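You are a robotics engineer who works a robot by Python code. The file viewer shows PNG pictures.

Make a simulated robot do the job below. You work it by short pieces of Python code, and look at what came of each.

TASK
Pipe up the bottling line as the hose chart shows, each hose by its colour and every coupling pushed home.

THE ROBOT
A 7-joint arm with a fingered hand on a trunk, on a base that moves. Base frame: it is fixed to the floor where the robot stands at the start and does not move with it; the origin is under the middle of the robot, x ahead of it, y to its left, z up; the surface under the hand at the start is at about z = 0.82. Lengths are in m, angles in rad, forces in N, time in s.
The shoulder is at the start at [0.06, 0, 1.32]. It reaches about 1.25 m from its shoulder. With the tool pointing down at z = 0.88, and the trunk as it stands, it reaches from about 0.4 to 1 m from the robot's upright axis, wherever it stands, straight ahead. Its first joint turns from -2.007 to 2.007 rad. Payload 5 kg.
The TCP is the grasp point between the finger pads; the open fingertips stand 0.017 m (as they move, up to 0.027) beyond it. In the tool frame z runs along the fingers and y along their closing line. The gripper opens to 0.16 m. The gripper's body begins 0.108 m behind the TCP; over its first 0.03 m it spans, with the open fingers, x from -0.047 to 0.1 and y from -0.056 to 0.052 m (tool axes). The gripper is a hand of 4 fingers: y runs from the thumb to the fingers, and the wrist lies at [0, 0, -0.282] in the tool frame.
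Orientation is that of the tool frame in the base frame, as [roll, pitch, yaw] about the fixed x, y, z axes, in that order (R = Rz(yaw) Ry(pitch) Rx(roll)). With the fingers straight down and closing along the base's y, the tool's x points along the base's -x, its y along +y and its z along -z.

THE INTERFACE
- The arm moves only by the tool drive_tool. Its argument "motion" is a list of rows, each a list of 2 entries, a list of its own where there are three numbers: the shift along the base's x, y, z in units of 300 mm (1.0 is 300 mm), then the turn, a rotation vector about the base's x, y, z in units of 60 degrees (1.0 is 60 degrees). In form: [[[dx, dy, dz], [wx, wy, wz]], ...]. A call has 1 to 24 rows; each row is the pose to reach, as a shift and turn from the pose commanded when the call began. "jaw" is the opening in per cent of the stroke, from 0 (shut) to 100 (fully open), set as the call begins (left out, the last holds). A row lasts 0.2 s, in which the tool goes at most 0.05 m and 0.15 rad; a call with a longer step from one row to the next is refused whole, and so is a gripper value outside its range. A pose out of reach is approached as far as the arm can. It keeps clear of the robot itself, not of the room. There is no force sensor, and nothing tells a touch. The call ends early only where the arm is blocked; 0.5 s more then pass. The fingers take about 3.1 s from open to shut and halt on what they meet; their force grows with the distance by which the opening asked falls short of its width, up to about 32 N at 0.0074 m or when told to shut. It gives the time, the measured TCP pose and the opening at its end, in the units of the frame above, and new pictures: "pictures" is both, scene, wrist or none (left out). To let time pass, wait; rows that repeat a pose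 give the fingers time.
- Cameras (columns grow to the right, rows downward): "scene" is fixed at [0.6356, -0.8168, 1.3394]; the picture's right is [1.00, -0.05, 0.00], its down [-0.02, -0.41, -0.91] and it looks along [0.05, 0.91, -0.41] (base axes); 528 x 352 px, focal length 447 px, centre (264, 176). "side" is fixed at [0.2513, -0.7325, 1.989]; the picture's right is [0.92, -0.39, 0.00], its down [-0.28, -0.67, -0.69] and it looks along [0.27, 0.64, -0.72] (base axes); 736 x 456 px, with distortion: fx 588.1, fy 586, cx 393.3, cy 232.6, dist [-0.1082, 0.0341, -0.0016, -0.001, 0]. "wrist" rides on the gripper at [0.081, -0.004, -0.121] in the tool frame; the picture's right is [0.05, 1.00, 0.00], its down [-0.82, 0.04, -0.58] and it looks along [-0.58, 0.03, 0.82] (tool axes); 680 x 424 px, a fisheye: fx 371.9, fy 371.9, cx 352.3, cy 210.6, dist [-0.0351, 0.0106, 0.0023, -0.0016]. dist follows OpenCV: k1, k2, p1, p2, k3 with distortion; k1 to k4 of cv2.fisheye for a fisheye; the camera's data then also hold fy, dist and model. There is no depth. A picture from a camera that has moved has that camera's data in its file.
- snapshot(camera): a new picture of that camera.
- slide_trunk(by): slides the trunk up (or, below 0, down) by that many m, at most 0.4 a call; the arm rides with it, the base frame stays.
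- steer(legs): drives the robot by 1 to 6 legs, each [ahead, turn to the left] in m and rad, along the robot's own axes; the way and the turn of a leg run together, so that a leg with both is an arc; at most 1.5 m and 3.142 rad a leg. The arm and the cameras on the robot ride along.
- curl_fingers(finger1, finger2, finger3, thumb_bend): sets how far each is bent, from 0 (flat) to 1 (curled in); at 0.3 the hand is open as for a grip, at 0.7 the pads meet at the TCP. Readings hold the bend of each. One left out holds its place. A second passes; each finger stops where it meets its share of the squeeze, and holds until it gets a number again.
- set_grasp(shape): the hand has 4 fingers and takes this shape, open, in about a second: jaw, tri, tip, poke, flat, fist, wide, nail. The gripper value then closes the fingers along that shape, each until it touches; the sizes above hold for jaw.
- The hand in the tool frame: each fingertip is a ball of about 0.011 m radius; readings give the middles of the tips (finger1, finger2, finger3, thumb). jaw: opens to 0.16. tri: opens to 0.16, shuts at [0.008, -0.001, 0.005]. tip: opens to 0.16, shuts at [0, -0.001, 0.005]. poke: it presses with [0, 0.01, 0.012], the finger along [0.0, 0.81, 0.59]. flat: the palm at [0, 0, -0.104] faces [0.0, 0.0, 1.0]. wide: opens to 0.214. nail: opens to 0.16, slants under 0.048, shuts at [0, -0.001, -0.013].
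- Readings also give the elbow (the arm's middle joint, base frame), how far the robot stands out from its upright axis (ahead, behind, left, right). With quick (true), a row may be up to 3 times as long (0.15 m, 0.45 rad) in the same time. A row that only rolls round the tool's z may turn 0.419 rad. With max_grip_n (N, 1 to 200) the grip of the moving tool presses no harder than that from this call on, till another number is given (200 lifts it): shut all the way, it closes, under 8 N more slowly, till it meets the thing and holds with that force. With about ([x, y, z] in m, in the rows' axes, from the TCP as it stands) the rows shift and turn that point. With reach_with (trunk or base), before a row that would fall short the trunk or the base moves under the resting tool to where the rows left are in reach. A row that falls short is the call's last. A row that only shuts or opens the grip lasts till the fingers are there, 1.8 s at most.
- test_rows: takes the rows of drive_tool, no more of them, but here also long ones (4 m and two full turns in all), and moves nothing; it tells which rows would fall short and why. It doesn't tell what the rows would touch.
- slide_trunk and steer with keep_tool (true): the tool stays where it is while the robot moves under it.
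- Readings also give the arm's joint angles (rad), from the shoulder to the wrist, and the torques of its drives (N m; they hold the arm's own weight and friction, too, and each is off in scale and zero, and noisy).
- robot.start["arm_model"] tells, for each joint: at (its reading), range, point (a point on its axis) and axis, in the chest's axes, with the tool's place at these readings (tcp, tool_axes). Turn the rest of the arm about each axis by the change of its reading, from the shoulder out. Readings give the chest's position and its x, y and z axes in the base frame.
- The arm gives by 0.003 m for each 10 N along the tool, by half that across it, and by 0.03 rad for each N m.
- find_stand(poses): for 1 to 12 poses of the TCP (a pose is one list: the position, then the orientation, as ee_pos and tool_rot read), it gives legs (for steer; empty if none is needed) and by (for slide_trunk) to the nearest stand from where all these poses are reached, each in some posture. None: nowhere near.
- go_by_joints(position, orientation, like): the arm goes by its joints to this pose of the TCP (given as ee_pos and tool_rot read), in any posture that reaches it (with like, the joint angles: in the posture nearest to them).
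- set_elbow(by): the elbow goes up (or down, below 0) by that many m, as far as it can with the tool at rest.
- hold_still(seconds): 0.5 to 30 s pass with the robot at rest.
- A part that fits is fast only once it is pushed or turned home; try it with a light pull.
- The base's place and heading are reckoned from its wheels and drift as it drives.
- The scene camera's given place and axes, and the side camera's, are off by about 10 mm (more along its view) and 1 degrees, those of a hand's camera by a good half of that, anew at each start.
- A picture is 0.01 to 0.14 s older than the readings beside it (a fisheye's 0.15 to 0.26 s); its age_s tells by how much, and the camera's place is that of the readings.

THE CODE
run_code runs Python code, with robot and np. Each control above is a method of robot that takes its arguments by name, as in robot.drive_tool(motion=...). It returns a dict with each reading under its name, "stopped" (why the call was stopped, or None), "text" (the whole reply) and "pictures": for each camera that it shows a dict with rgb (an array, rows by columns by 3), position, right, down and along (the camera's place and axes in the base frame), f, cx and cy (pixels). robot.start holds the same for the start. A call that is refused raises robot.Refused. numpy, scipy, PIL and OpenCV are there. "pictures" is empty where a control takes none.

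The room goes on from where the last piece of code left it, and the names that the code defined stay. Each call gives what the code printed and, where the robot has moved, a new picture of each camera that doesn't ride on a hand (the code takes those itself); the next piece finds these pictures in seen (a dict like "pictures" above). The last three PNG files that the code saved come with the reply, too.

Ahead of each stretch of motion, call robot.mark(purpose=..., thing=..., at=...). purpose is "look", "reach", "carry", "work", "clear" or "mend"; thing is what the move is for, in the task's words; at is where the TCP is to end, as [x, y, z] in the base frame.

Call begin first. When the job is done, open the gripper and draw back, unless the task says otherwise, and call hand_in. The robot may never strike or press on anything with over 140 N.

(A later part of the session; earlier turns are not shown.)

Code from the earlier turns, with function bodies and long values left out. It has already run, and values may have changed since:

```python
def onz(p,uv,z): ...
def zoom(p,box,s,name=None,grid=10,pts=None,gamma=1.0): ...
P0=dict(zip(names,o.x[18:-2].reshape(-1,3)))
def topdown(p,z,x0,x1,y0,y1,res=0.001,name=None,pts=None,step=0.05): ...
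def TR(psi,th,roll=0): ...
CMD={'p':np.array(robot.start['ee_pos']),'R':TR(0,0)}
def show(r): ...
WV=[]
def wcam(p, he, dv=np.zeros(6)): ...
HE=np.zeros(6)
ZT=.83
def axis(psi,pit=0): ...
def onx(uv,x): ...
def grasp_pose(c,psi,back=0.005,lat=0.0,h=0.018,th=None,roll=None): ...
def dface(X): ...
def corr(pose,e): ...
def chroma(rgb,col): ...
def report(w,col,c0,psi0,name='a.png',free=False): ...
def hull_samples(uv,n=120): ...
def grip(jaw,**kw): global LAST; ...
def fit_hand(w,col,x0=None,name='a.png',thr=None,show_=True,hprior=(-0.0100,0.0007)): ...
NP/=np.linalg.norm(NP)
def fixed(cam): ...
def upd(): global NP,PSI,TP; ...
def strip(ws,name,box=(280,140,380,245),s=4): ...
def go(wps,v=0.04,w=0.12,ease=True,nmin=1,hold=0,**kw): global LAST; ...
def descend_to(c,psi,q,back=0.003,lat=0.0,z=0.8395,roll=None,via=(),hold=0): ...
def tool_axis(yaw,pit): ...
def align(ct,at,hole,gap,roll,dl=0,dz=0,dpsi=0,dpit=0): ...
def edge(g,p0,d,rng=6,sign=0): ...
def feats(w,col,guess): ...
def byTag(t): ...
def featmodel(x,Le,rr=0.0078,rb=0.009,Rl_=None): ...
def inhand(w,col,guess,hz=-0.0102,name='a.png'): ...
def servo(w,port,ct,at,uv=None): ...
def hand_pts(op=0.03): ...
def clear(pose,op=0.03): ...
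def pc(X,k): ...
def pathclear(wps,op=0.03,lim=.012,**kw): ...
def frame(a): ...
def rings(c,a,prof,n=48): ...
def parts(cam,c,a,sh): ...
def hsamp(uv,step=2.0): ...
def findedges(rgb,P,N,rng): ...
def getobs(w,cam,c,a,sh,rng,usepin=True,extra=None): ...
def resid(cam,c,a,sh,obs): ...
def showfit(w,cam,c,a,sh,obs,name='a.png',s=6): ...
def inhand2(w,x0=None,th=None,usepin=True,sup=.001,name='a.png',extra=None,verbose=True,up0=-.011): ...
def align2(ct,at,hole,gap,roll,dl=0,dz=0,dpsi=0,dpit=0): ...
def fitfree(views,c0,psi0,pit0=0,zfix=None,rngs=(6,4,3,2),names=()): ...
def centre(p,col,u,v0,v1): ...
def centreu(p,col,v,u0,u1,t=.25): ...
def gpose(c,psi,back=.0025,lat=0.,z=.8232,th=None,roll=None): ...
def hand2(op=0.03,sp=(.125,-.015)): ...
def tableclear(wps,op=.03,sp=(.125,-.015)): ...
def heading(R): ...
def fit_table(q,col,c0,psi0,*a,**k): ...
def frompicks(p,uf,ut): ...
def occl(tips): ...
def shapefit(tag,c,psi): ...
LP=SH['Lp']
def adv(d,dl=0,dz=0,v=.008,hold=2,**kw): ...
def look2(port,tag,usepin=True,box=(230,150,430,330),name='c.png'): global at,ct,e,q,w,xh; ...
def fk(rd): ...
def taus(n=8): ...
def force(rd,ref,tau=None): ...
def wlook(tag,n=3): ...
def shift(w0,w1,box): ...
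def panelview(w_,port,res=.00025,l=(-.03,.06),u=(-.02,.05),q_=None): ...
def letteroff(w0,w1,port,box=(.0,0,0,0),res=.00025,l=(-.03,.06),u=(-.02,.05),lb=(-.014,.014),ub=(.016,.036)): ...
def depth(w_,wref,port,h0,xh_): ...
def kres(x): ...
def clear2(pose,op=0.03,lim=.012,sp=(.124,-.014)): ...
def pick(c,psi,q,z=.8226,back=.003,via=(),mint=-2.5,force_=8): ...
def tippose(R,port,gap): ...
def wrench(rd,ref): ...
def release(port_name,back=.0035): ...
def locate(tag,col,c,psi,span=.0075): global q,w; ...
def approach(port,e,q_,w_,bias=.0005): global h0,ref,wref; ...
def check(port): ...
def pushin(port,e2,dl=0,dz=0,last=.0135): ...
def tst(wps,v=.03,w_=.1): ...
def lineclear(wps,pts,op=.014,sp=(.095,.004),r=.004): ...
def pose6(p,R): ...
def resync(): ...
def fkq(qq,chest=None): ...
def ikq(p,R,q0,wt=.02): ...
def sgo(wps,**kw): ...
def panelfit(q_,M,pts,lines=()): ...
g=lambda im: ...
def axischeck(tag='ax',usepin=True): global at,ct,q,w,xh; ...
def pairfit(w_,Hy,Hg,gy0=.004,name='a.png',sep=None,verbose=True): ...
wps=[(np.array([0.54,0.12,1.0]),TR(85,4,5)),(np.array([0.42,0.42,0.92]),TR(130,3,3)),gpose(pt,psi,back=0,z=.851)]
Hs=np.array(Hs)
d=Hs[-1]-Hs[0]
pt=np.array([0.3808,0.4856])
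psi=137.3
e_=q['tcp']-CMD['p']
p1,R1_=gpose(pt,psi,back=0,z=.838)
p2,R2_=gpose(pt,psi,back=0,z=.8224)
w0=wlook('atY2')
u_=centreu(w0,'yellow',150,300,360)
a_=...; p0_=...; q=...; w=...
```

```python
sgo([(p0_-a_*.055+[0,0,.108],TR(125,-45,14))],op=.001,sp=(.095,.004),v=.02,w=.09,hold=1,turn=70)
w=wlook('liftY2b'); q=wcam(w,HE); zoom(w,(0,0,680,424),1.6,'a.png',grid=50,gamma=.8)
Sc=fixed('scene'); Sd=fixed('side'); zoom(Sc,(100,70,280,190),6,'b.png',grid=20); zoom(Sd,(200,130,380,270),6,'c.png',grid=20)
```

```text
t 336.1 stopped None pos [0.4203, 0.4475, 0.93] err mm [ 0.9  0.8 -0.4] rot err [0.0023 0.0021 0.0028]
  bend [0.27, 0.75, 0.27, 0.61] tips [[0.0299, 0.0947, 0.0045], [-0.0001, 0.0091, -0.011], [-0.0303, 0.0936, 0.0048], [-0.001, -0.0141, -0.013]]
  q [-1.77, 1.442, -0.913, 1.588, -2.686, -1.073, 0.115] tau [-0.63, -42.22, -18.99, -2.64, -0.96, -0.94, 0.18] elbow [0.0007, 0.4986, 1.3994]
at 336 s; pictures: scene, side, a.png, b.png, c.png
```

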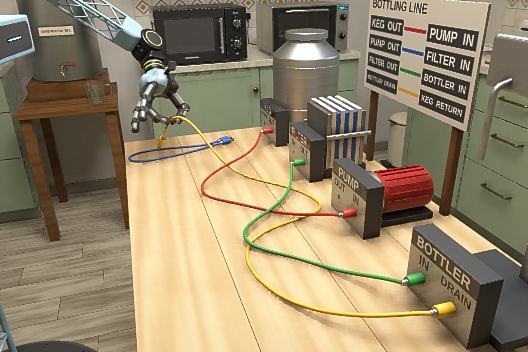

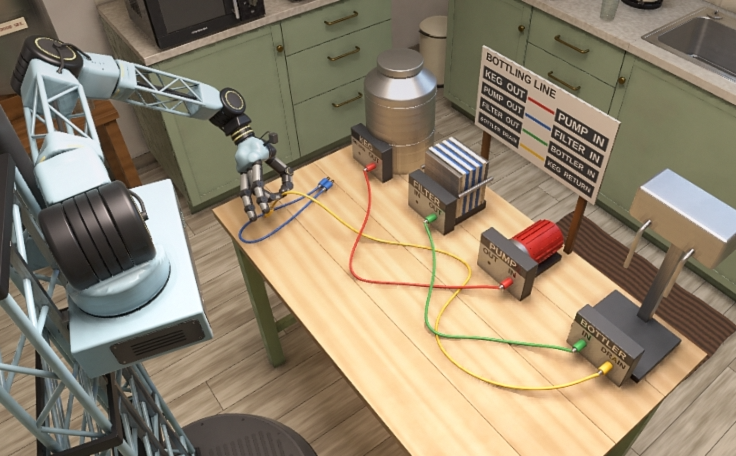

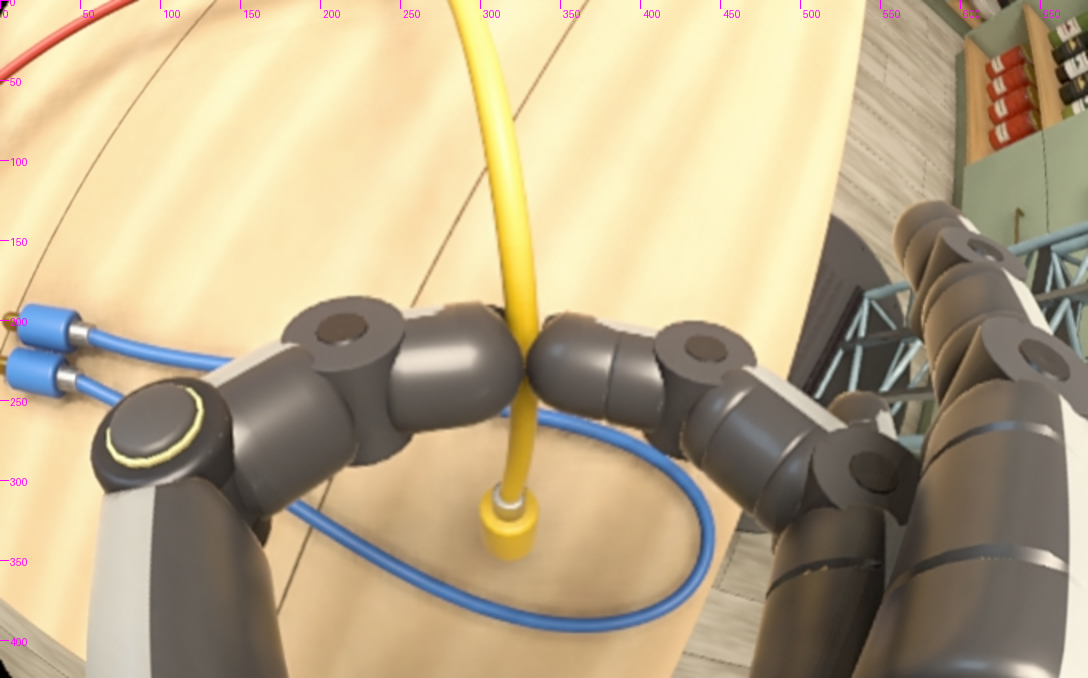

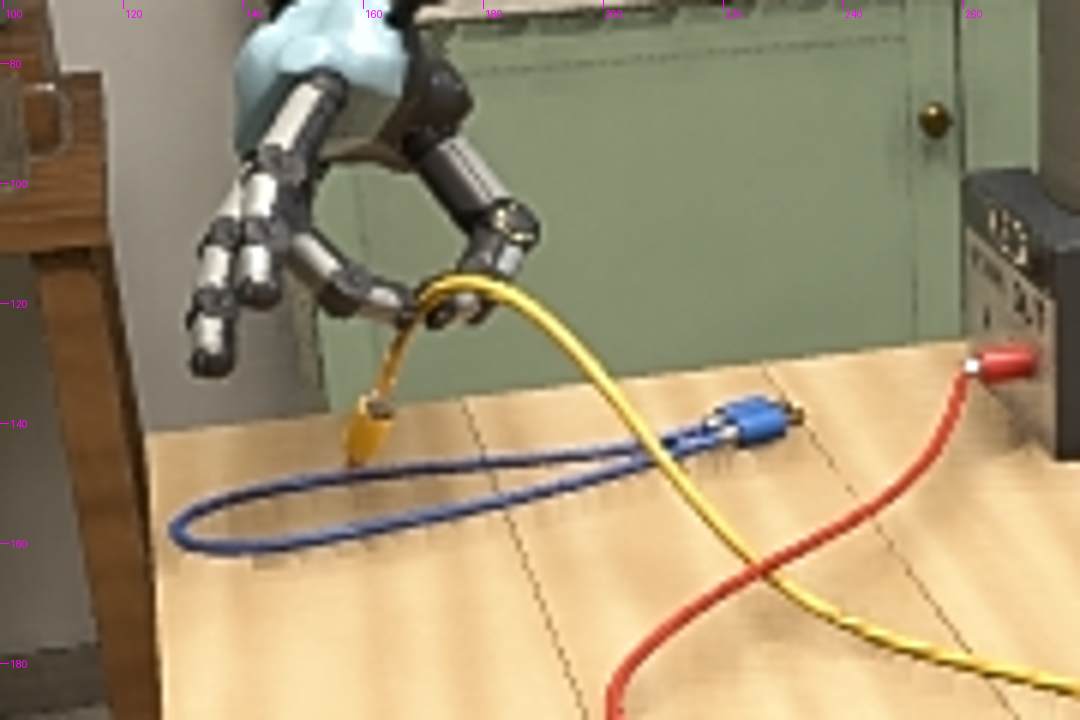

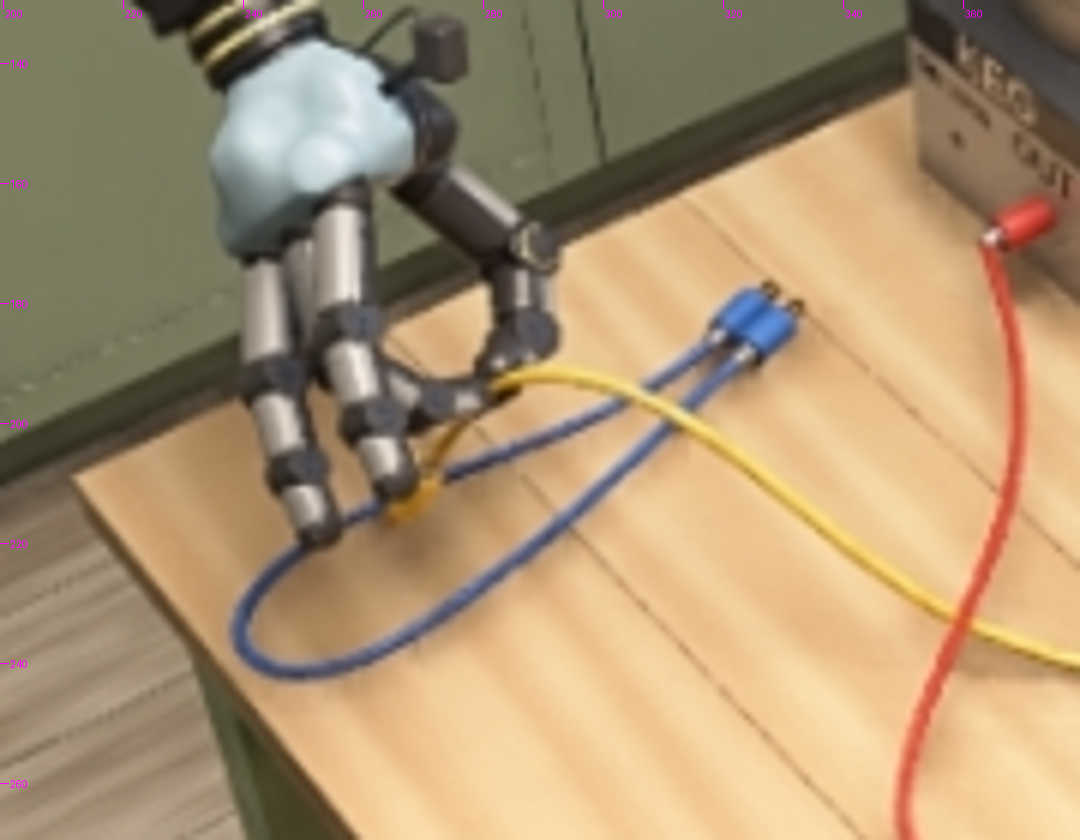

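```python
robot.mark(purpose='carry',thing='yellow hose, second end, to a free spot',at=[0.508,0.338,0.838])
wps=[(np.array([0.462,0.395,0.912]),TR(124,-12,8)),(np.array([0.493,0.358,0.876]),TR(123,-1,7)),(np.array([0.509,0.337,0.838]),TR(122,1,7))]
sgo(wps,op=.001,sp=(.095,.004),v=.018,w=.1,hold=1,turn=70)
robot.mark(purpose='clear',thing='yellow hose',at=[0.509,0.337,0.838])
w0=wlook('layY2'); zoom(w0,(0,0,680,424),1.6,'b.png',grid=50,gamma=.8)
go([(CMD['p']+[0,0,-.001],CMD['R'])],hold=2,jaw=18,max_grip_n=8)
w=wlook('relY2'); q=wcam(w,HE); zoom(w,(0,0,680,424),1.6,'a.png',grid=50,gamma=.8)
```

```text
t 339.4 stopped None pos [0.5094, 0.3372, 0.8377] err mm [ 0.4  0.2 -0.3] rot err [-0.0012  0.0032 -0.0015]
  bend [0.27, 0.75, 0.27, 0.85] tips [[0.0299, 0.0947, 0.0045], [-0.0001, 0.0091, -0.011], [-0.0303, 0.0936, 0.0048], [-0.001, -0.0141, -0.013]]
  q [-0.974, 1.131, -0.41, 1.871, -2.169, -0.506, -0.724] tau [0.03, -41.65, -9.09, -4.93, -0.11, 0.03, 0.25] elbow [0.3403, 0.3776, 1.5367]
t 340.6 stopped None pos [0.5097, 0.3389, 0.8361] err mm [ 0.7  1.9 -0.9] rot err [-0.0012  0.0032 -0.0015]
  bend [0.01, 0.68, 0.01, 0.53] tips [[0.0301, 0.1244, -0.0147], [0.0005, 0.0261, -0.0121], [-0.0296, 0.1248, -0.0153], [0.0003, -0.0266, -0.0144]]
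  q [-0.974, 1.133, -0.408, 1.869, -2.169, -0.504, -0.726] tau [-0.54, -41.19, -8.81, -4.69, -0.07, -0.28, 0.25] elbow [0.342, 0.3791, 1.5349]
at 341 s; pictures: scene, side, b.png, a.png
```

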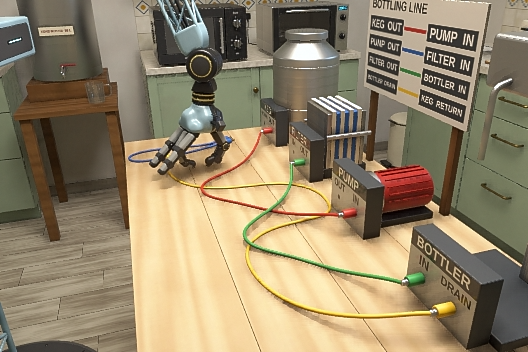

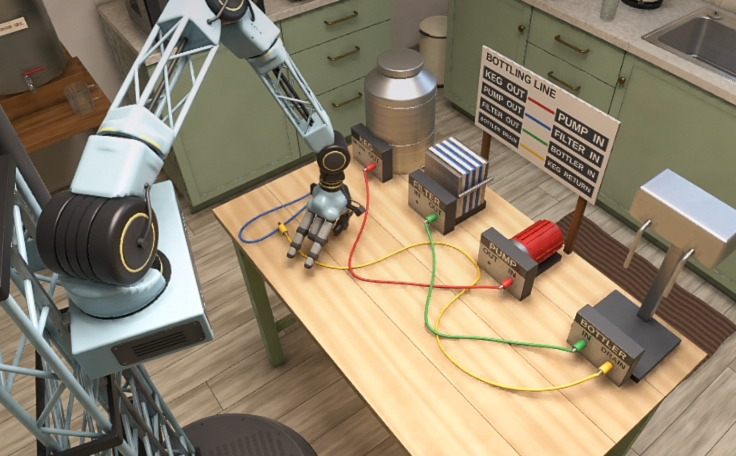

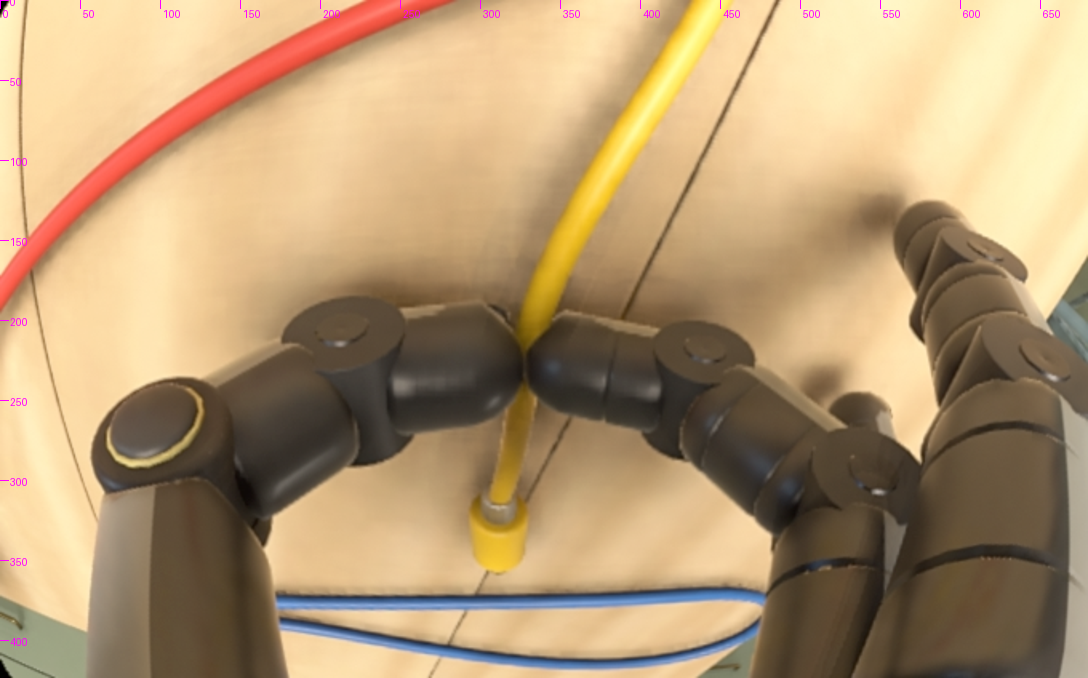

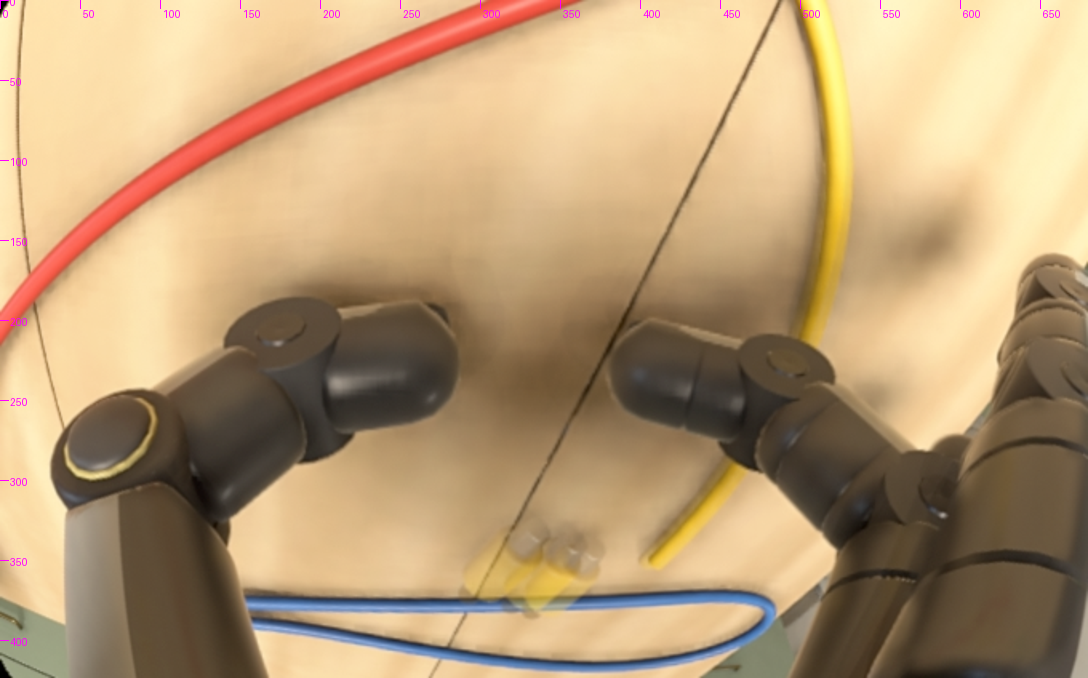

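```python
w=wlook('relY2b'); q=wcam(w,HE); zoom(w,(0,0,680,424),1.6,'a.png',grid=50,gamma=.8)
Sc=fixed('scene'); Sd=fixed('side'); zoom(Sc,(110,110,290,230),6,'b.png',grid=20); topdown(Sd,ZT+.006,0.2,0.85,0.1,0.75,0.0006,'c.png')
```

```text
at 341 s; pictures: a.png, b.png, c.png
```

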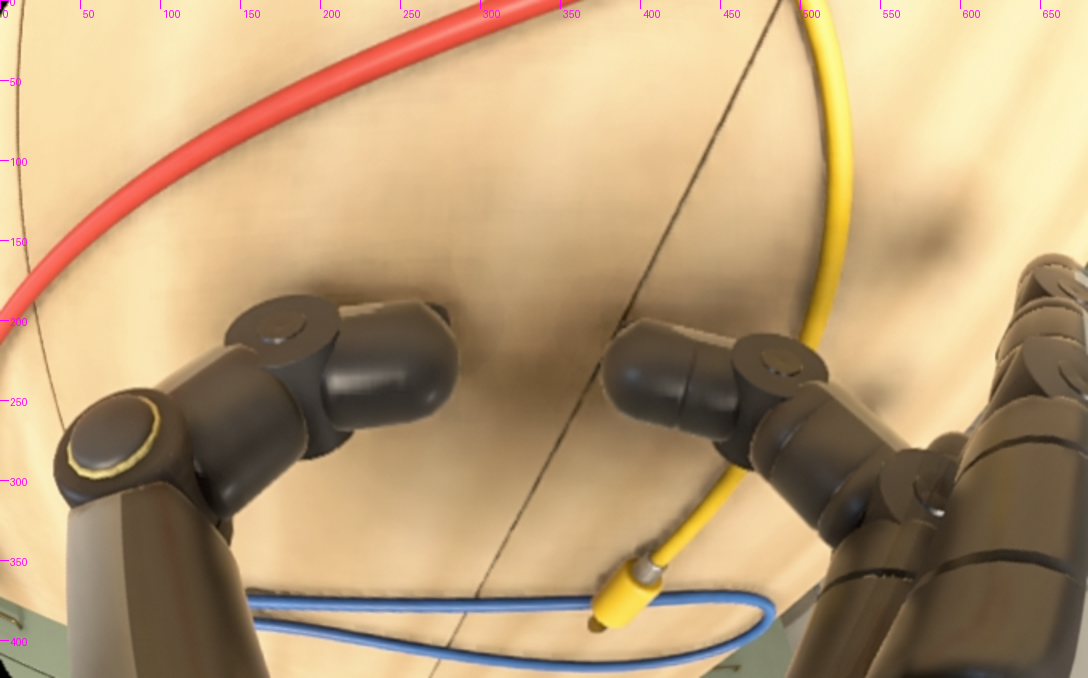

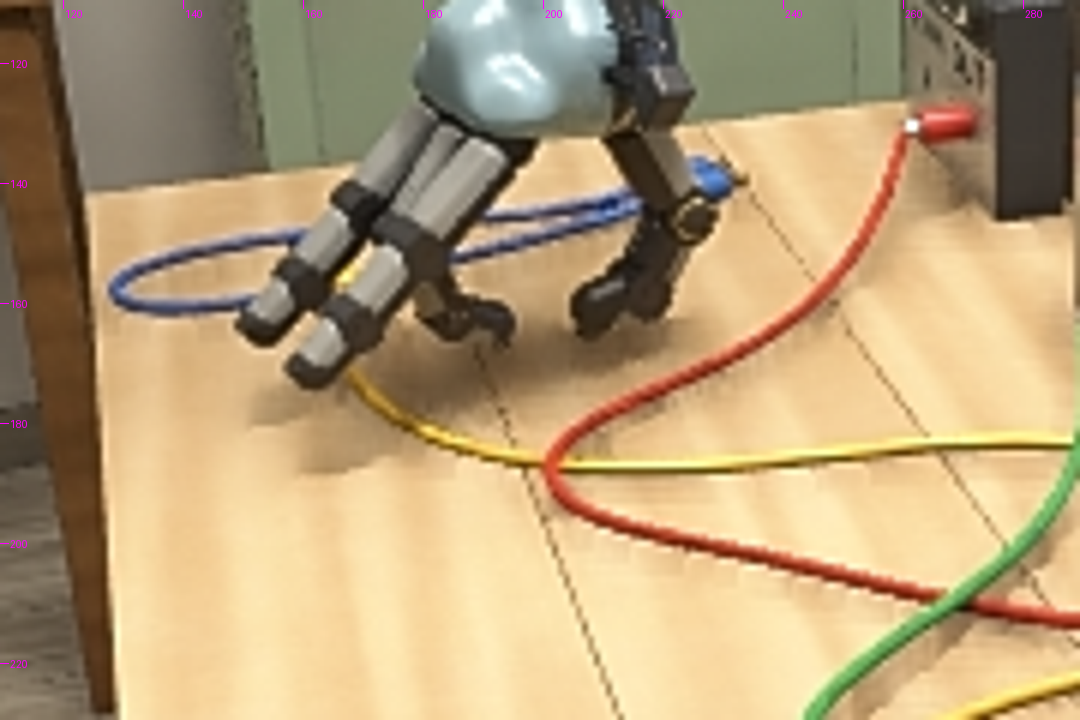

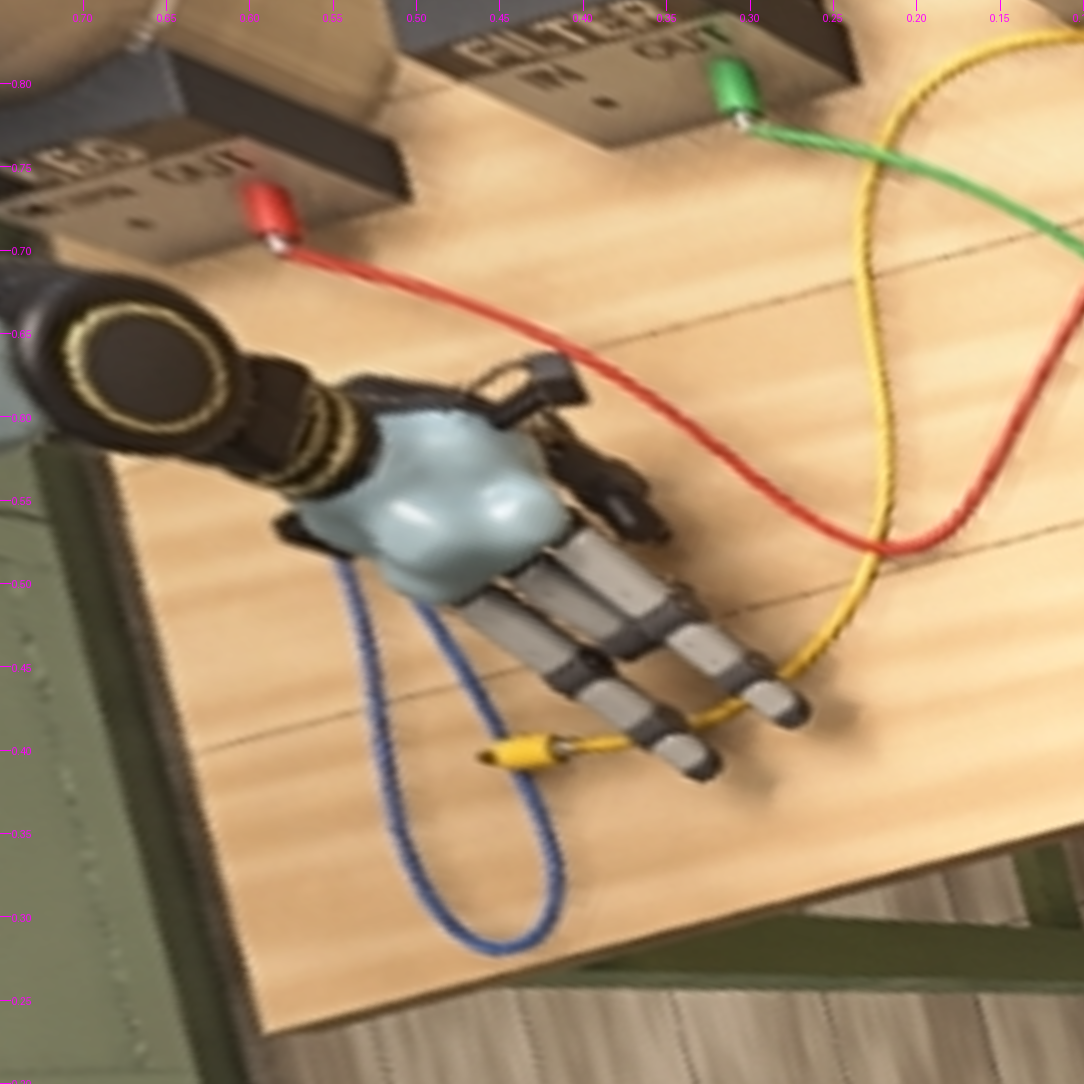

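```python
TH=12; ROLL=2.5
c0=np.array([0.400,0.428,ZT+.012]); psi0=95
robot.mark(purpose='reach',thing='yellow coupling',at=[0.40,0.428,0.826])
sgo([(CMD['p']+[-.012,0.008,.02],TR(118,4,6)),gpose(c0,psi0,z=.856)],v=.028,hold=1)
w=wlook('aboveY2p'); q=wcam(w,HE); zoom(w,(0,0,680,424),1.6,'c.png',grid=50,gamma=.8); zoom(w,(250,90,410,270),6,'a.png',grid=10,gamma=.8)
```

```text
t 343.2 stopped None pos [0.3992, 0.4274, 0.8552] err mm [ 1.3 -0.6 -0.8] rot err [-0.0051 -0.0014 -0.0014]
  bend [0.01, 0.68, 0.02, 0.53] tips [[0.0301, 0.1244, -0.0147], [-0.0004, 0.0247, -0.0114], [-0.0297, 0.1229, -0.0132], [0.0003, -0.0266, -0.0144]]
  q [-0.838, 1.005, -0.026, 2.084, -1.306, -0.209, -1.091] tau [-0.41, -38.39, 0.42, -3.44, -0.09, -0.62, 0.29] elbow [0.3647, 0.3294, 1.589]
at 343 s; pictures: scene, side, c.png, a.png
```

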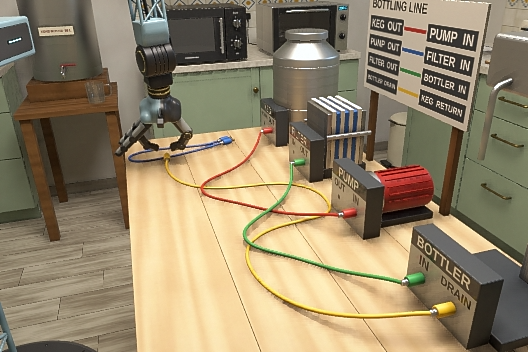

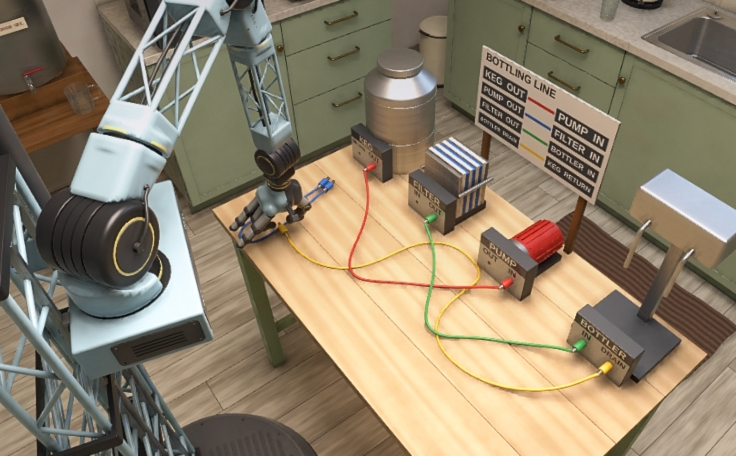

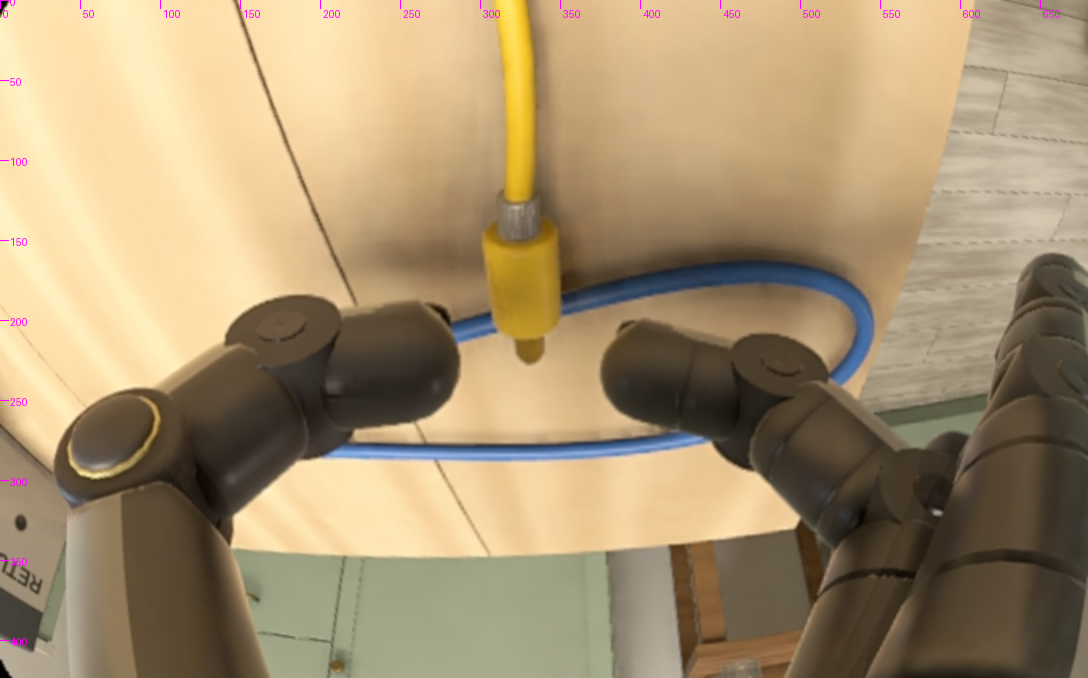

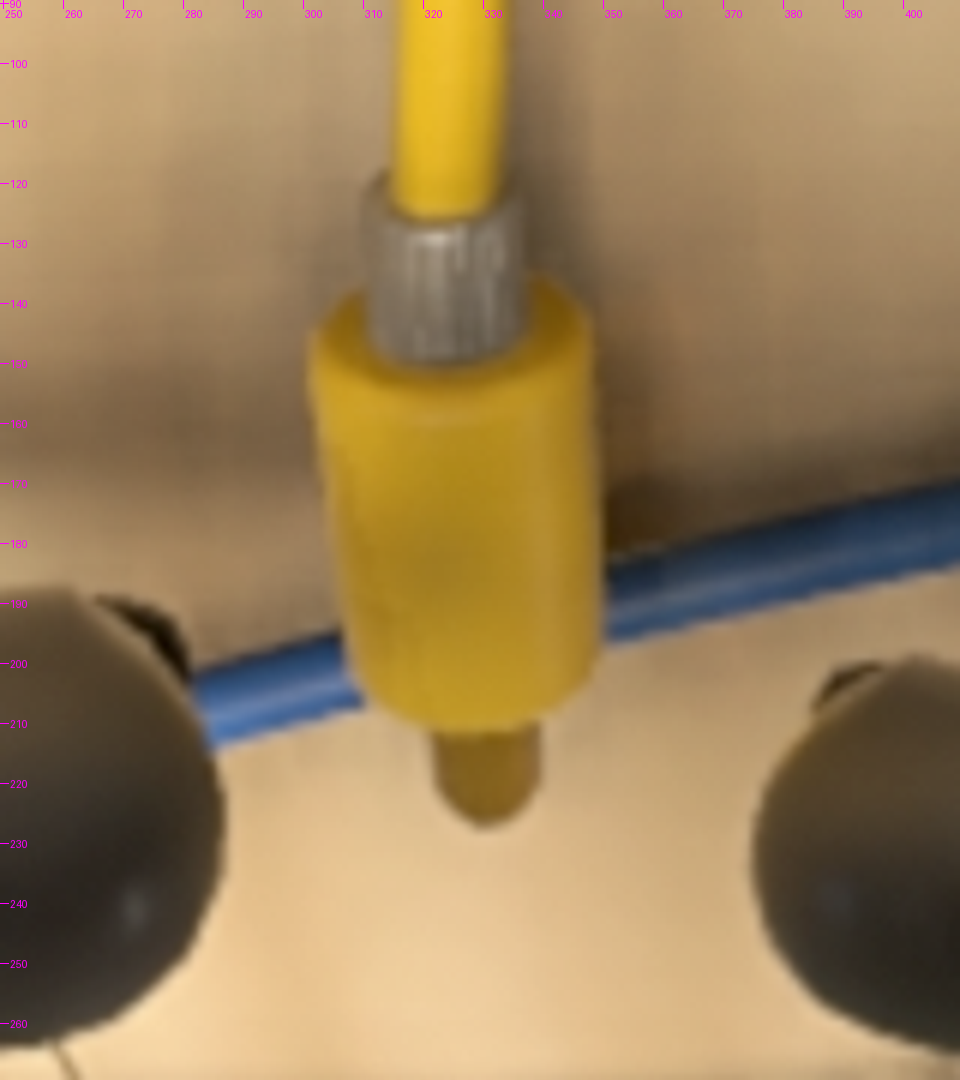

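```python
c1,ps1,L_=frompicks(q,(322.5,122),(331,223)); print(c1,ps1,L_)
wb=[k for k in WV if k.get('tag')=='relY2b'][-1]; qb=wcam(wb,HE)
x=fitfree([(w,q)],c1,ps1,rngs=(6,4,3,2),names=['a.png']); print('free',x)
x1=fitfree([(w,q)],c1,ps1,zfix=ZT+.009,rngs=(6,4,3,2)); print('flat',x1)
x2=fitfree([(w,q),(wb,qb)],x[:3],x[3],x[4],rngs=(6,4,3,2),names=['b.png','c.png']); print('two',x2)
a2=axis(x2[3]); l2=np.array([-a2[1],a2[0],0])
for uv in [(285,207.5),(305,202),(352,190),(380,183.5),(410,177),(450,171),(490,170),(525,182),(540,205)]:
    P=onz(q,np.array(uv),ZT+.0032)-x2[:3]; print(uv,'fwd %.1f left %.1f'%(P@a2*1e3,P@l2*1e3))
```

```text
[0.4018 0.432  0.8294] 99.0134995236798 0.05790232044064225
free [ 0.402   0.4283  0.8337 99.5173  3.1747]
flat [ 0.4016  0.433   0.8296 99.5694  0.1456]
two [ 0.4018  0.4312  0.8307 99.5615  4.7646]
(285, 207.5) fwd 27.7 left -22.7
(305, 202) fwd 24.3 left -12.4
(352, 190) fwd 17.3 left 10.2
(380, 183.5) fwd 13.7 left 23.0
(410, 177) fwd 10.2 left 36.5
(450, 171) fwd 6.9 left 54.8
(490, 170) fwd 6.4 left 74.4
(525, 182) fwd 14.3 left 95.6
(540, 205) fwd 31.3 left 110.8
at 343 s; pictures: a.png, b.png, c.png
```

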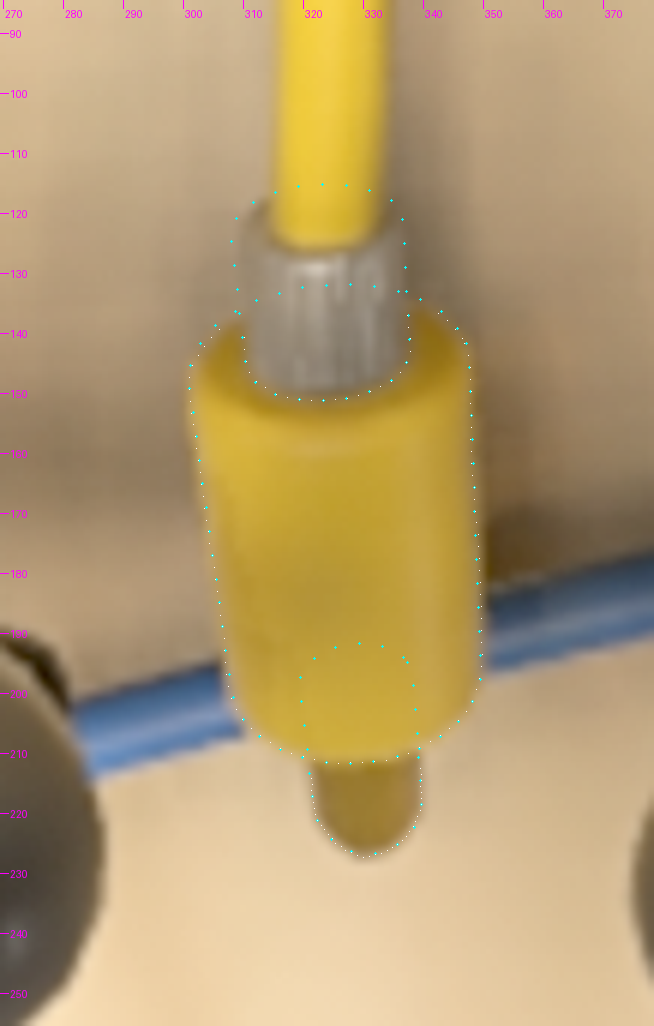

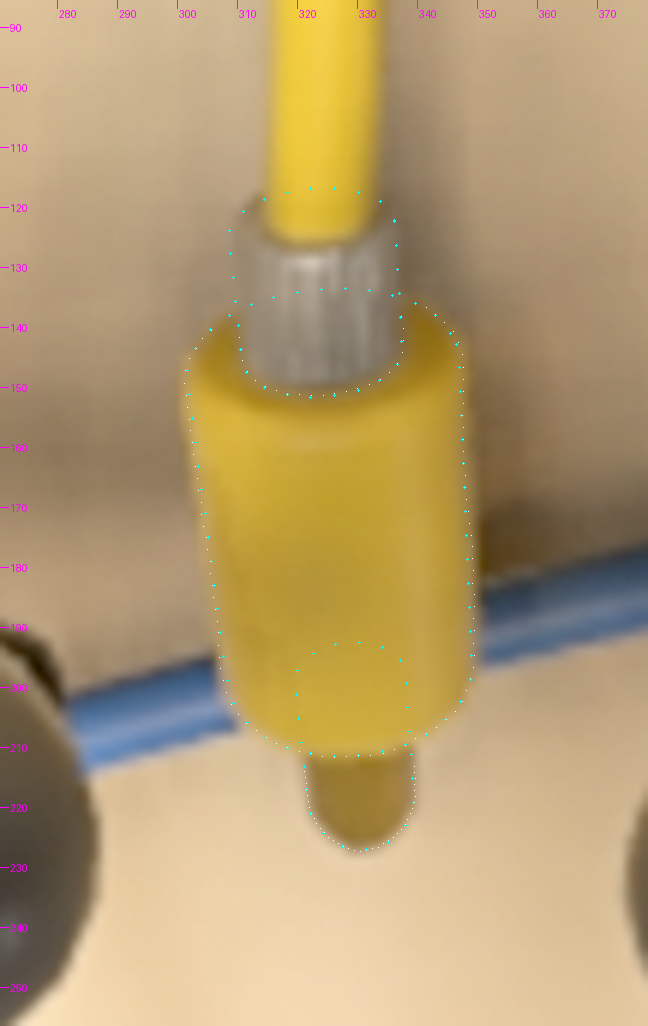

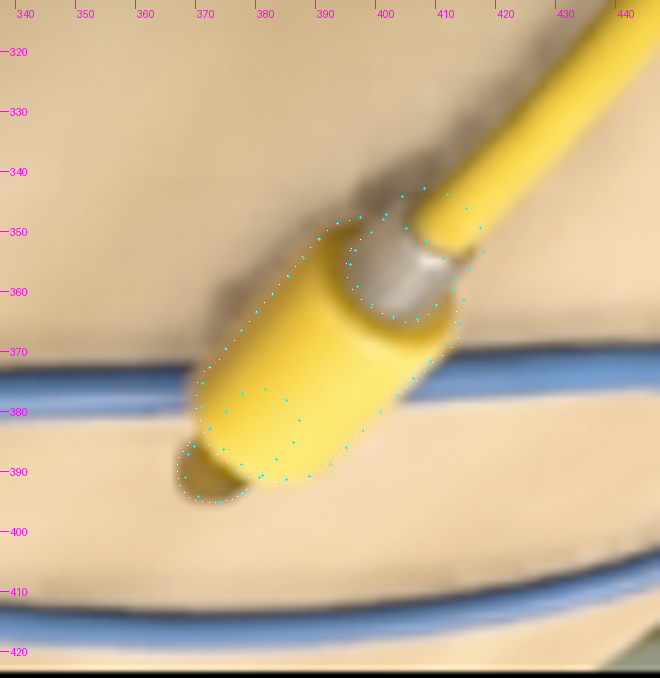

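```python
PORT='keg_ret'
for th_ in (8,10,12,14):
    Rh=TR(0,th_); ct_=Rh.T@np.array([.0005,-.0012,.0098]); at_=Rh.T@axis(0,0); TH=th_
    print(th_,[(ro,clear2(align2(ct_,at_,P0[PORT],-LP,ro),op=.014)) for ro in (0,-7,-14)])
for th_ in (12,14,16):
    print(th_,[(ro,tableclear([gpose(x2[:3],x2[3],z=.8232,th=th_,roll=ro)])) for ro in (2,3,4)])
ro_=P0['keg_out']
for ro in (0,-7,-14): print(ro,lineclear([align2(ct_,at_,P0[PORT],.05,ro),align2(ct_,at_,P0[PORT],-LP,ro)],[ro_,ro_-NP*.038],r=.009,op=.03,sp=(.125,-.015)))
```

```text
8 [(0, {'keg/f2': 5.2, 'keg/f3': 1.3, 'keg/thumb': 3.2, 'kegbody/palm': 8.5, 'kegbody/box': -1.4, 'kegbody/body': 10.8}), (-7, {'keg/f2': 5.2, 'keg/f3': 5.1, 'keg/thumb': 3.2, 'kegbody/palm': 8.8, 'kegbody/box': 5.7}), (-14, {'keg/f2': 5.2, 'keg/f3': 10.3, 'keg/thumb': 3.2, 'kegbody/palm': 10.6})]
10 [(0, {'keg/f2': 5.6, 'keg/f3': 1.7, 'keg/thumb': 3.9, 'kegbody/box': 3.6}), (-7, {'keg/f2': 5.6, 'keg/f3': 5.7, 'keg/thumb': 3.9, 'kegbody/box': 10.5}), (-14, {'keg/f2': 5.6, 'keg/f3': 11.0, 'keg/thumb': 3.9})]
12 [(0, {'keg/f2': 6.0, 'keg/f3': 2.7, 'keg/thumb': 4.4, 'kegbody/box': 8.7}), (-7, {'keg/f2': 6.0, 'keg/f3': 6.8, 'keg/thumb': 4.4}), (-14, {'keg/f2': 6.0, 'keg/thumb': 4.4})]
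14 [(0, {'keg/f2': 6.4, 'keg/f3': 4.2, 'keg/thumb': 4.9}), (-7, {'keg/f2': 6.4, 'keg/f3': 8.4, 'keg/thumb': 4.9}), (-14, {'keg/f2': 6.4, 'keg/thumb': 4.9})]
12 [(2, {'f2': 2.5, 'thumb': 0.3, 'f1': 2.6}), (3, {'f2': 2.9, 'thumb': -0.2, 'f1': 4.8}), (4, {'f2': 3.3, 'thumb': -0.7})]
14 [(2, {'f2': 2.4, 'thumb': 0.2, 'f1': 1.5}), (3, {'f2': 2.8, 'thumb': -0.3, 'f1': 3.7}), (4, {'f2': 3.2, 'thumb': -0.8, 'f1': 5.8})]
16 [(2, {'f2': 2.3, 'thumb': 0.1, 'f1': 0.3}), (3, {'f2': 2.7, 'thumb': -0.4, 'f1': 2.5}), (4, {'f2': 3.1, 'thumb': -0.9, 'f1': 4.7})]
0 {'thumb': -2}
-7 {'thumb': 5}
-14 {'thumb': 12}
at 343 s; pictures: none, as the robot has not moved
```

```python
TH=15; ROLL=2.8
c0=x2[:3].copy(); c0[:2]=.5*(x2[:2]+x[:2])*.5+.5*x2[:2]; psi0=x2[3]; print(c0)
e_=q['tcp']-CMD['p']; e_[2]=0
p1,R1_=gpose(c0,psi0,back=.0042,z=.840); p2,R2_=gpose(c0,psi0,back=.0042,z=.8228)
sgo([(p1-e_,R1_),(p2-e_,R2_)],v=0.012,hold=1,mint=-2.5)
w0=wlook('atY2p'); ct,at,xh=inhand2(w0,x0=[.001,-.001,.0085,0,4],sup=.0006,name='b.png'); zoom(w0,(0,0,680,424),1.6,'c.png',grid=50,gamma=.8)
```

```text
[0.4019 0.4305 0.8307]
near: {} table: {'f2': 2.3, 'thumb': -0.6, 'f1': 2.3}
t 344.4 stopped None pos [0.3981, 0.4304, 0.8222] err mm [-0.6  0.1 -0.6] rot err [-0.0019  0.0026 -0.0042]
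  bend [0.01, 0.68, 0.02, 0.53] tips [[0.0301, 0.1244, -0.0147], [-0.0004, 0.0247, -0.0114], [-0.0297, 0.1229, -0.0132], [0.0003, -0.0266, -0.0144]]
  q [-0.86, 1.082, -0.08, 2.051, -1.225, -0.326, -1.248] tau [-1.76, -40.24, -1.29, -3.09, -0.1, -0.7, 0.13] elbow [0.3671, 0.3478, 1.5564]
in hand fwd,left,up [-3.4 -2.9 10.3] yaw 0.0 pitch 3.4 tip [26.8 -2.9 12.1] res 0.20 [103, 27, 33]
at 344 s; pictures: scene, side, b.png, c.png
```

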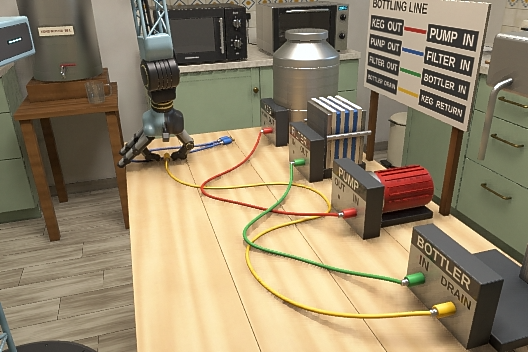

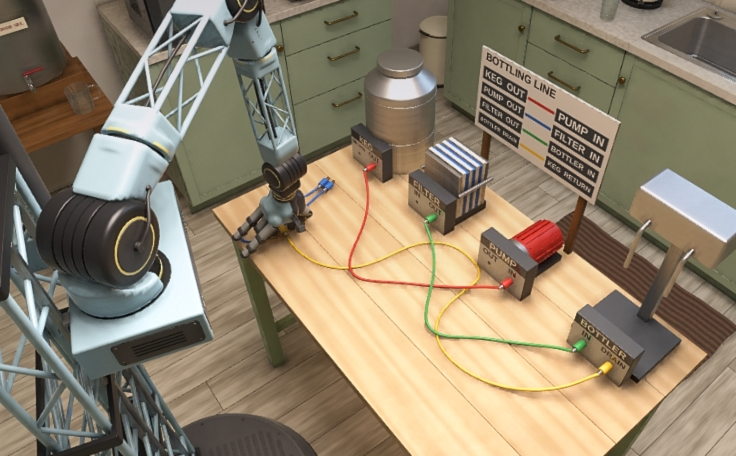

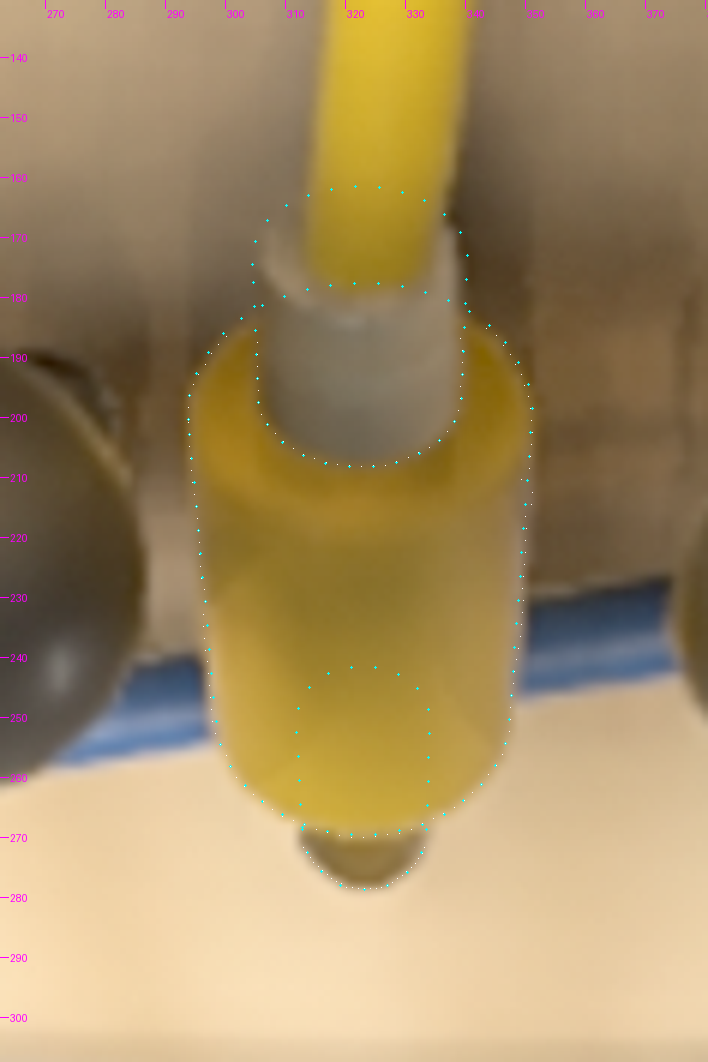

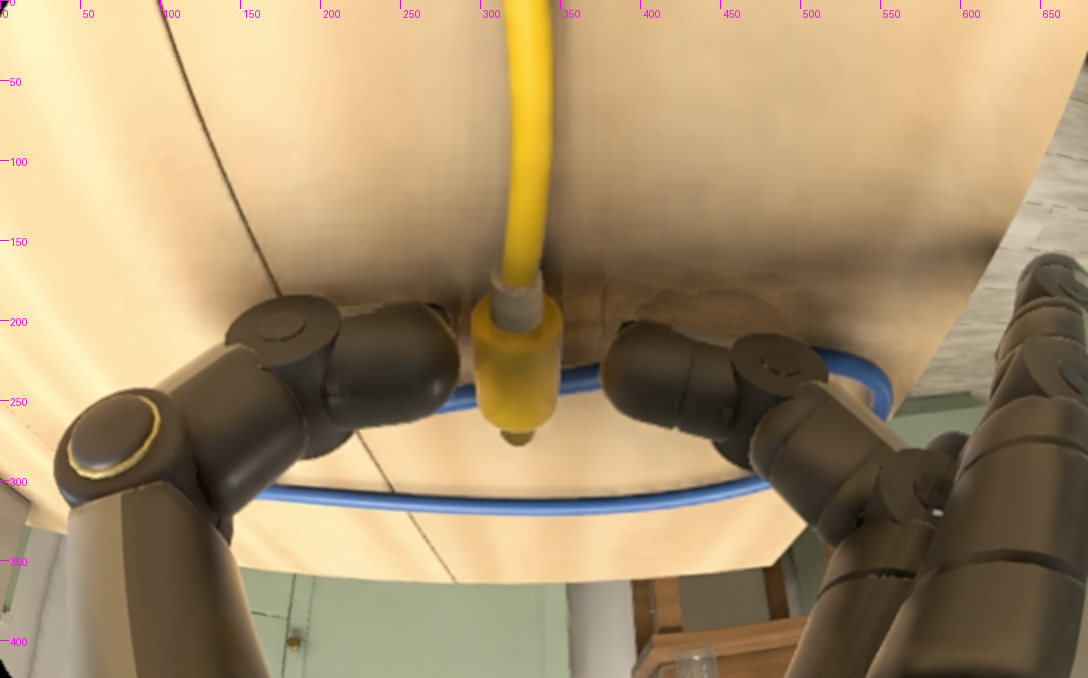

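```python
a2=axis(psi0); l2=np.array([-a2[1],a2[0],0])
go([(CMD['p']-a2*.003-l2*.0012,CMD['R'])],v=.004)
grip(0,max_grip_n=8)
robot.mark(purpose='carry',thing='yellow coupling to KEG RETURN',at=[0.65,0.605,0.857])
sgo([(CMD['p']+[0,0,.018]-a2*.003,TR(psi0,TH-2,ROLL+3)),(CMD['p']+[0.012,0.0,.05],TR(psi0-5,TH-3,ROLL+2))],v=.012,hold=1,op=.018,mint=-3)
w=wlook('liftY2p'); ct,at,xh=inhand2(w,x0=[0,-.001,.0098,0,3],sup=.0004); zoom(w,(0,0,680,424),1.6,'c.png',grid=50,gamma=.8)
```

```text
t 345.0 stopped None pos [0.4018, 0.4287, 0.8225] err mm [ 1.4  1.2 -0.3] rot err [-0.0019  0.0026 -0.0042]
  bend [0.01, 0.68, 0.02, 0.53] tips [[0.0301, 0.1244, -0.0147], [-0.0004, 0.0247, -0.0114], [-0.0297, 0.1229, -0.0132], [0.0003, -0.0266, -0.0144]]
  q [-0.857, 1.082, -0.084, 2.051, -1.227, -0.33, -1.251] tau [-1.59, -38.93, -0.73, -2.92, -0.04, -0.51, 0.28] elbow [0.3695, 0.3474, 1.5523]
t 346.7 stopped None pos [0.4003, 0.4269, 0.8234] err mm [-0.1 -0.6  0.6] rot err [-0.0033  0.0054 -0.0035]
  bend [0.09, 0.72, 0.14, 0.57] tips [[0.031, 0.1165, -0.0074], [0.0003, 0.0161, -0.0123], [-0.03, 0.1091, -0.0035], [-0.0003, -0.0207, -0.0142]]
  q [-0.85, 1.08, -0.075, 2.051, -1.243, -0.325, -1.239] tau [-0.22, -39.04, -2.17, -3.72, 0.31, -0.29, 0.05] elbow [0.3721, 0.3455, 1.5537]
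  width 0.0138
t 348.4 stopped None pos [0.4119, 0.4281, 0.8723] err mm [-0.5  0.6 -0.5] rot err [ 0.0011  0.003  -0.0024]
  bend [0.15, 0.72, 0.27, 0.57] tips [[0.0295, 0.1078, -0.0018], [0.0003, 0.0161, -0.0123], [-0.03, 0.0953, 0.0043], [-0.0003, -0.0207, -0.0142]]
  q [-0.803, 0.977, -0.028, 2.061, -1.686, -0.243, -0.73] tau [-0.04, -39.67, -0.18, -4.47, -0.02, -0.5, 0.27] elbow [0.3695, 0.3135, 1.6024]
in hand fwd,left,up [ 2.1 -1.2  9.9] yaw 0.7 pitch 6.3 tip [32.2 -0.9 13.2] res 0.22 [44, 28, 32]
at 348 s; pictures: scene, side, a.png, c.png
```

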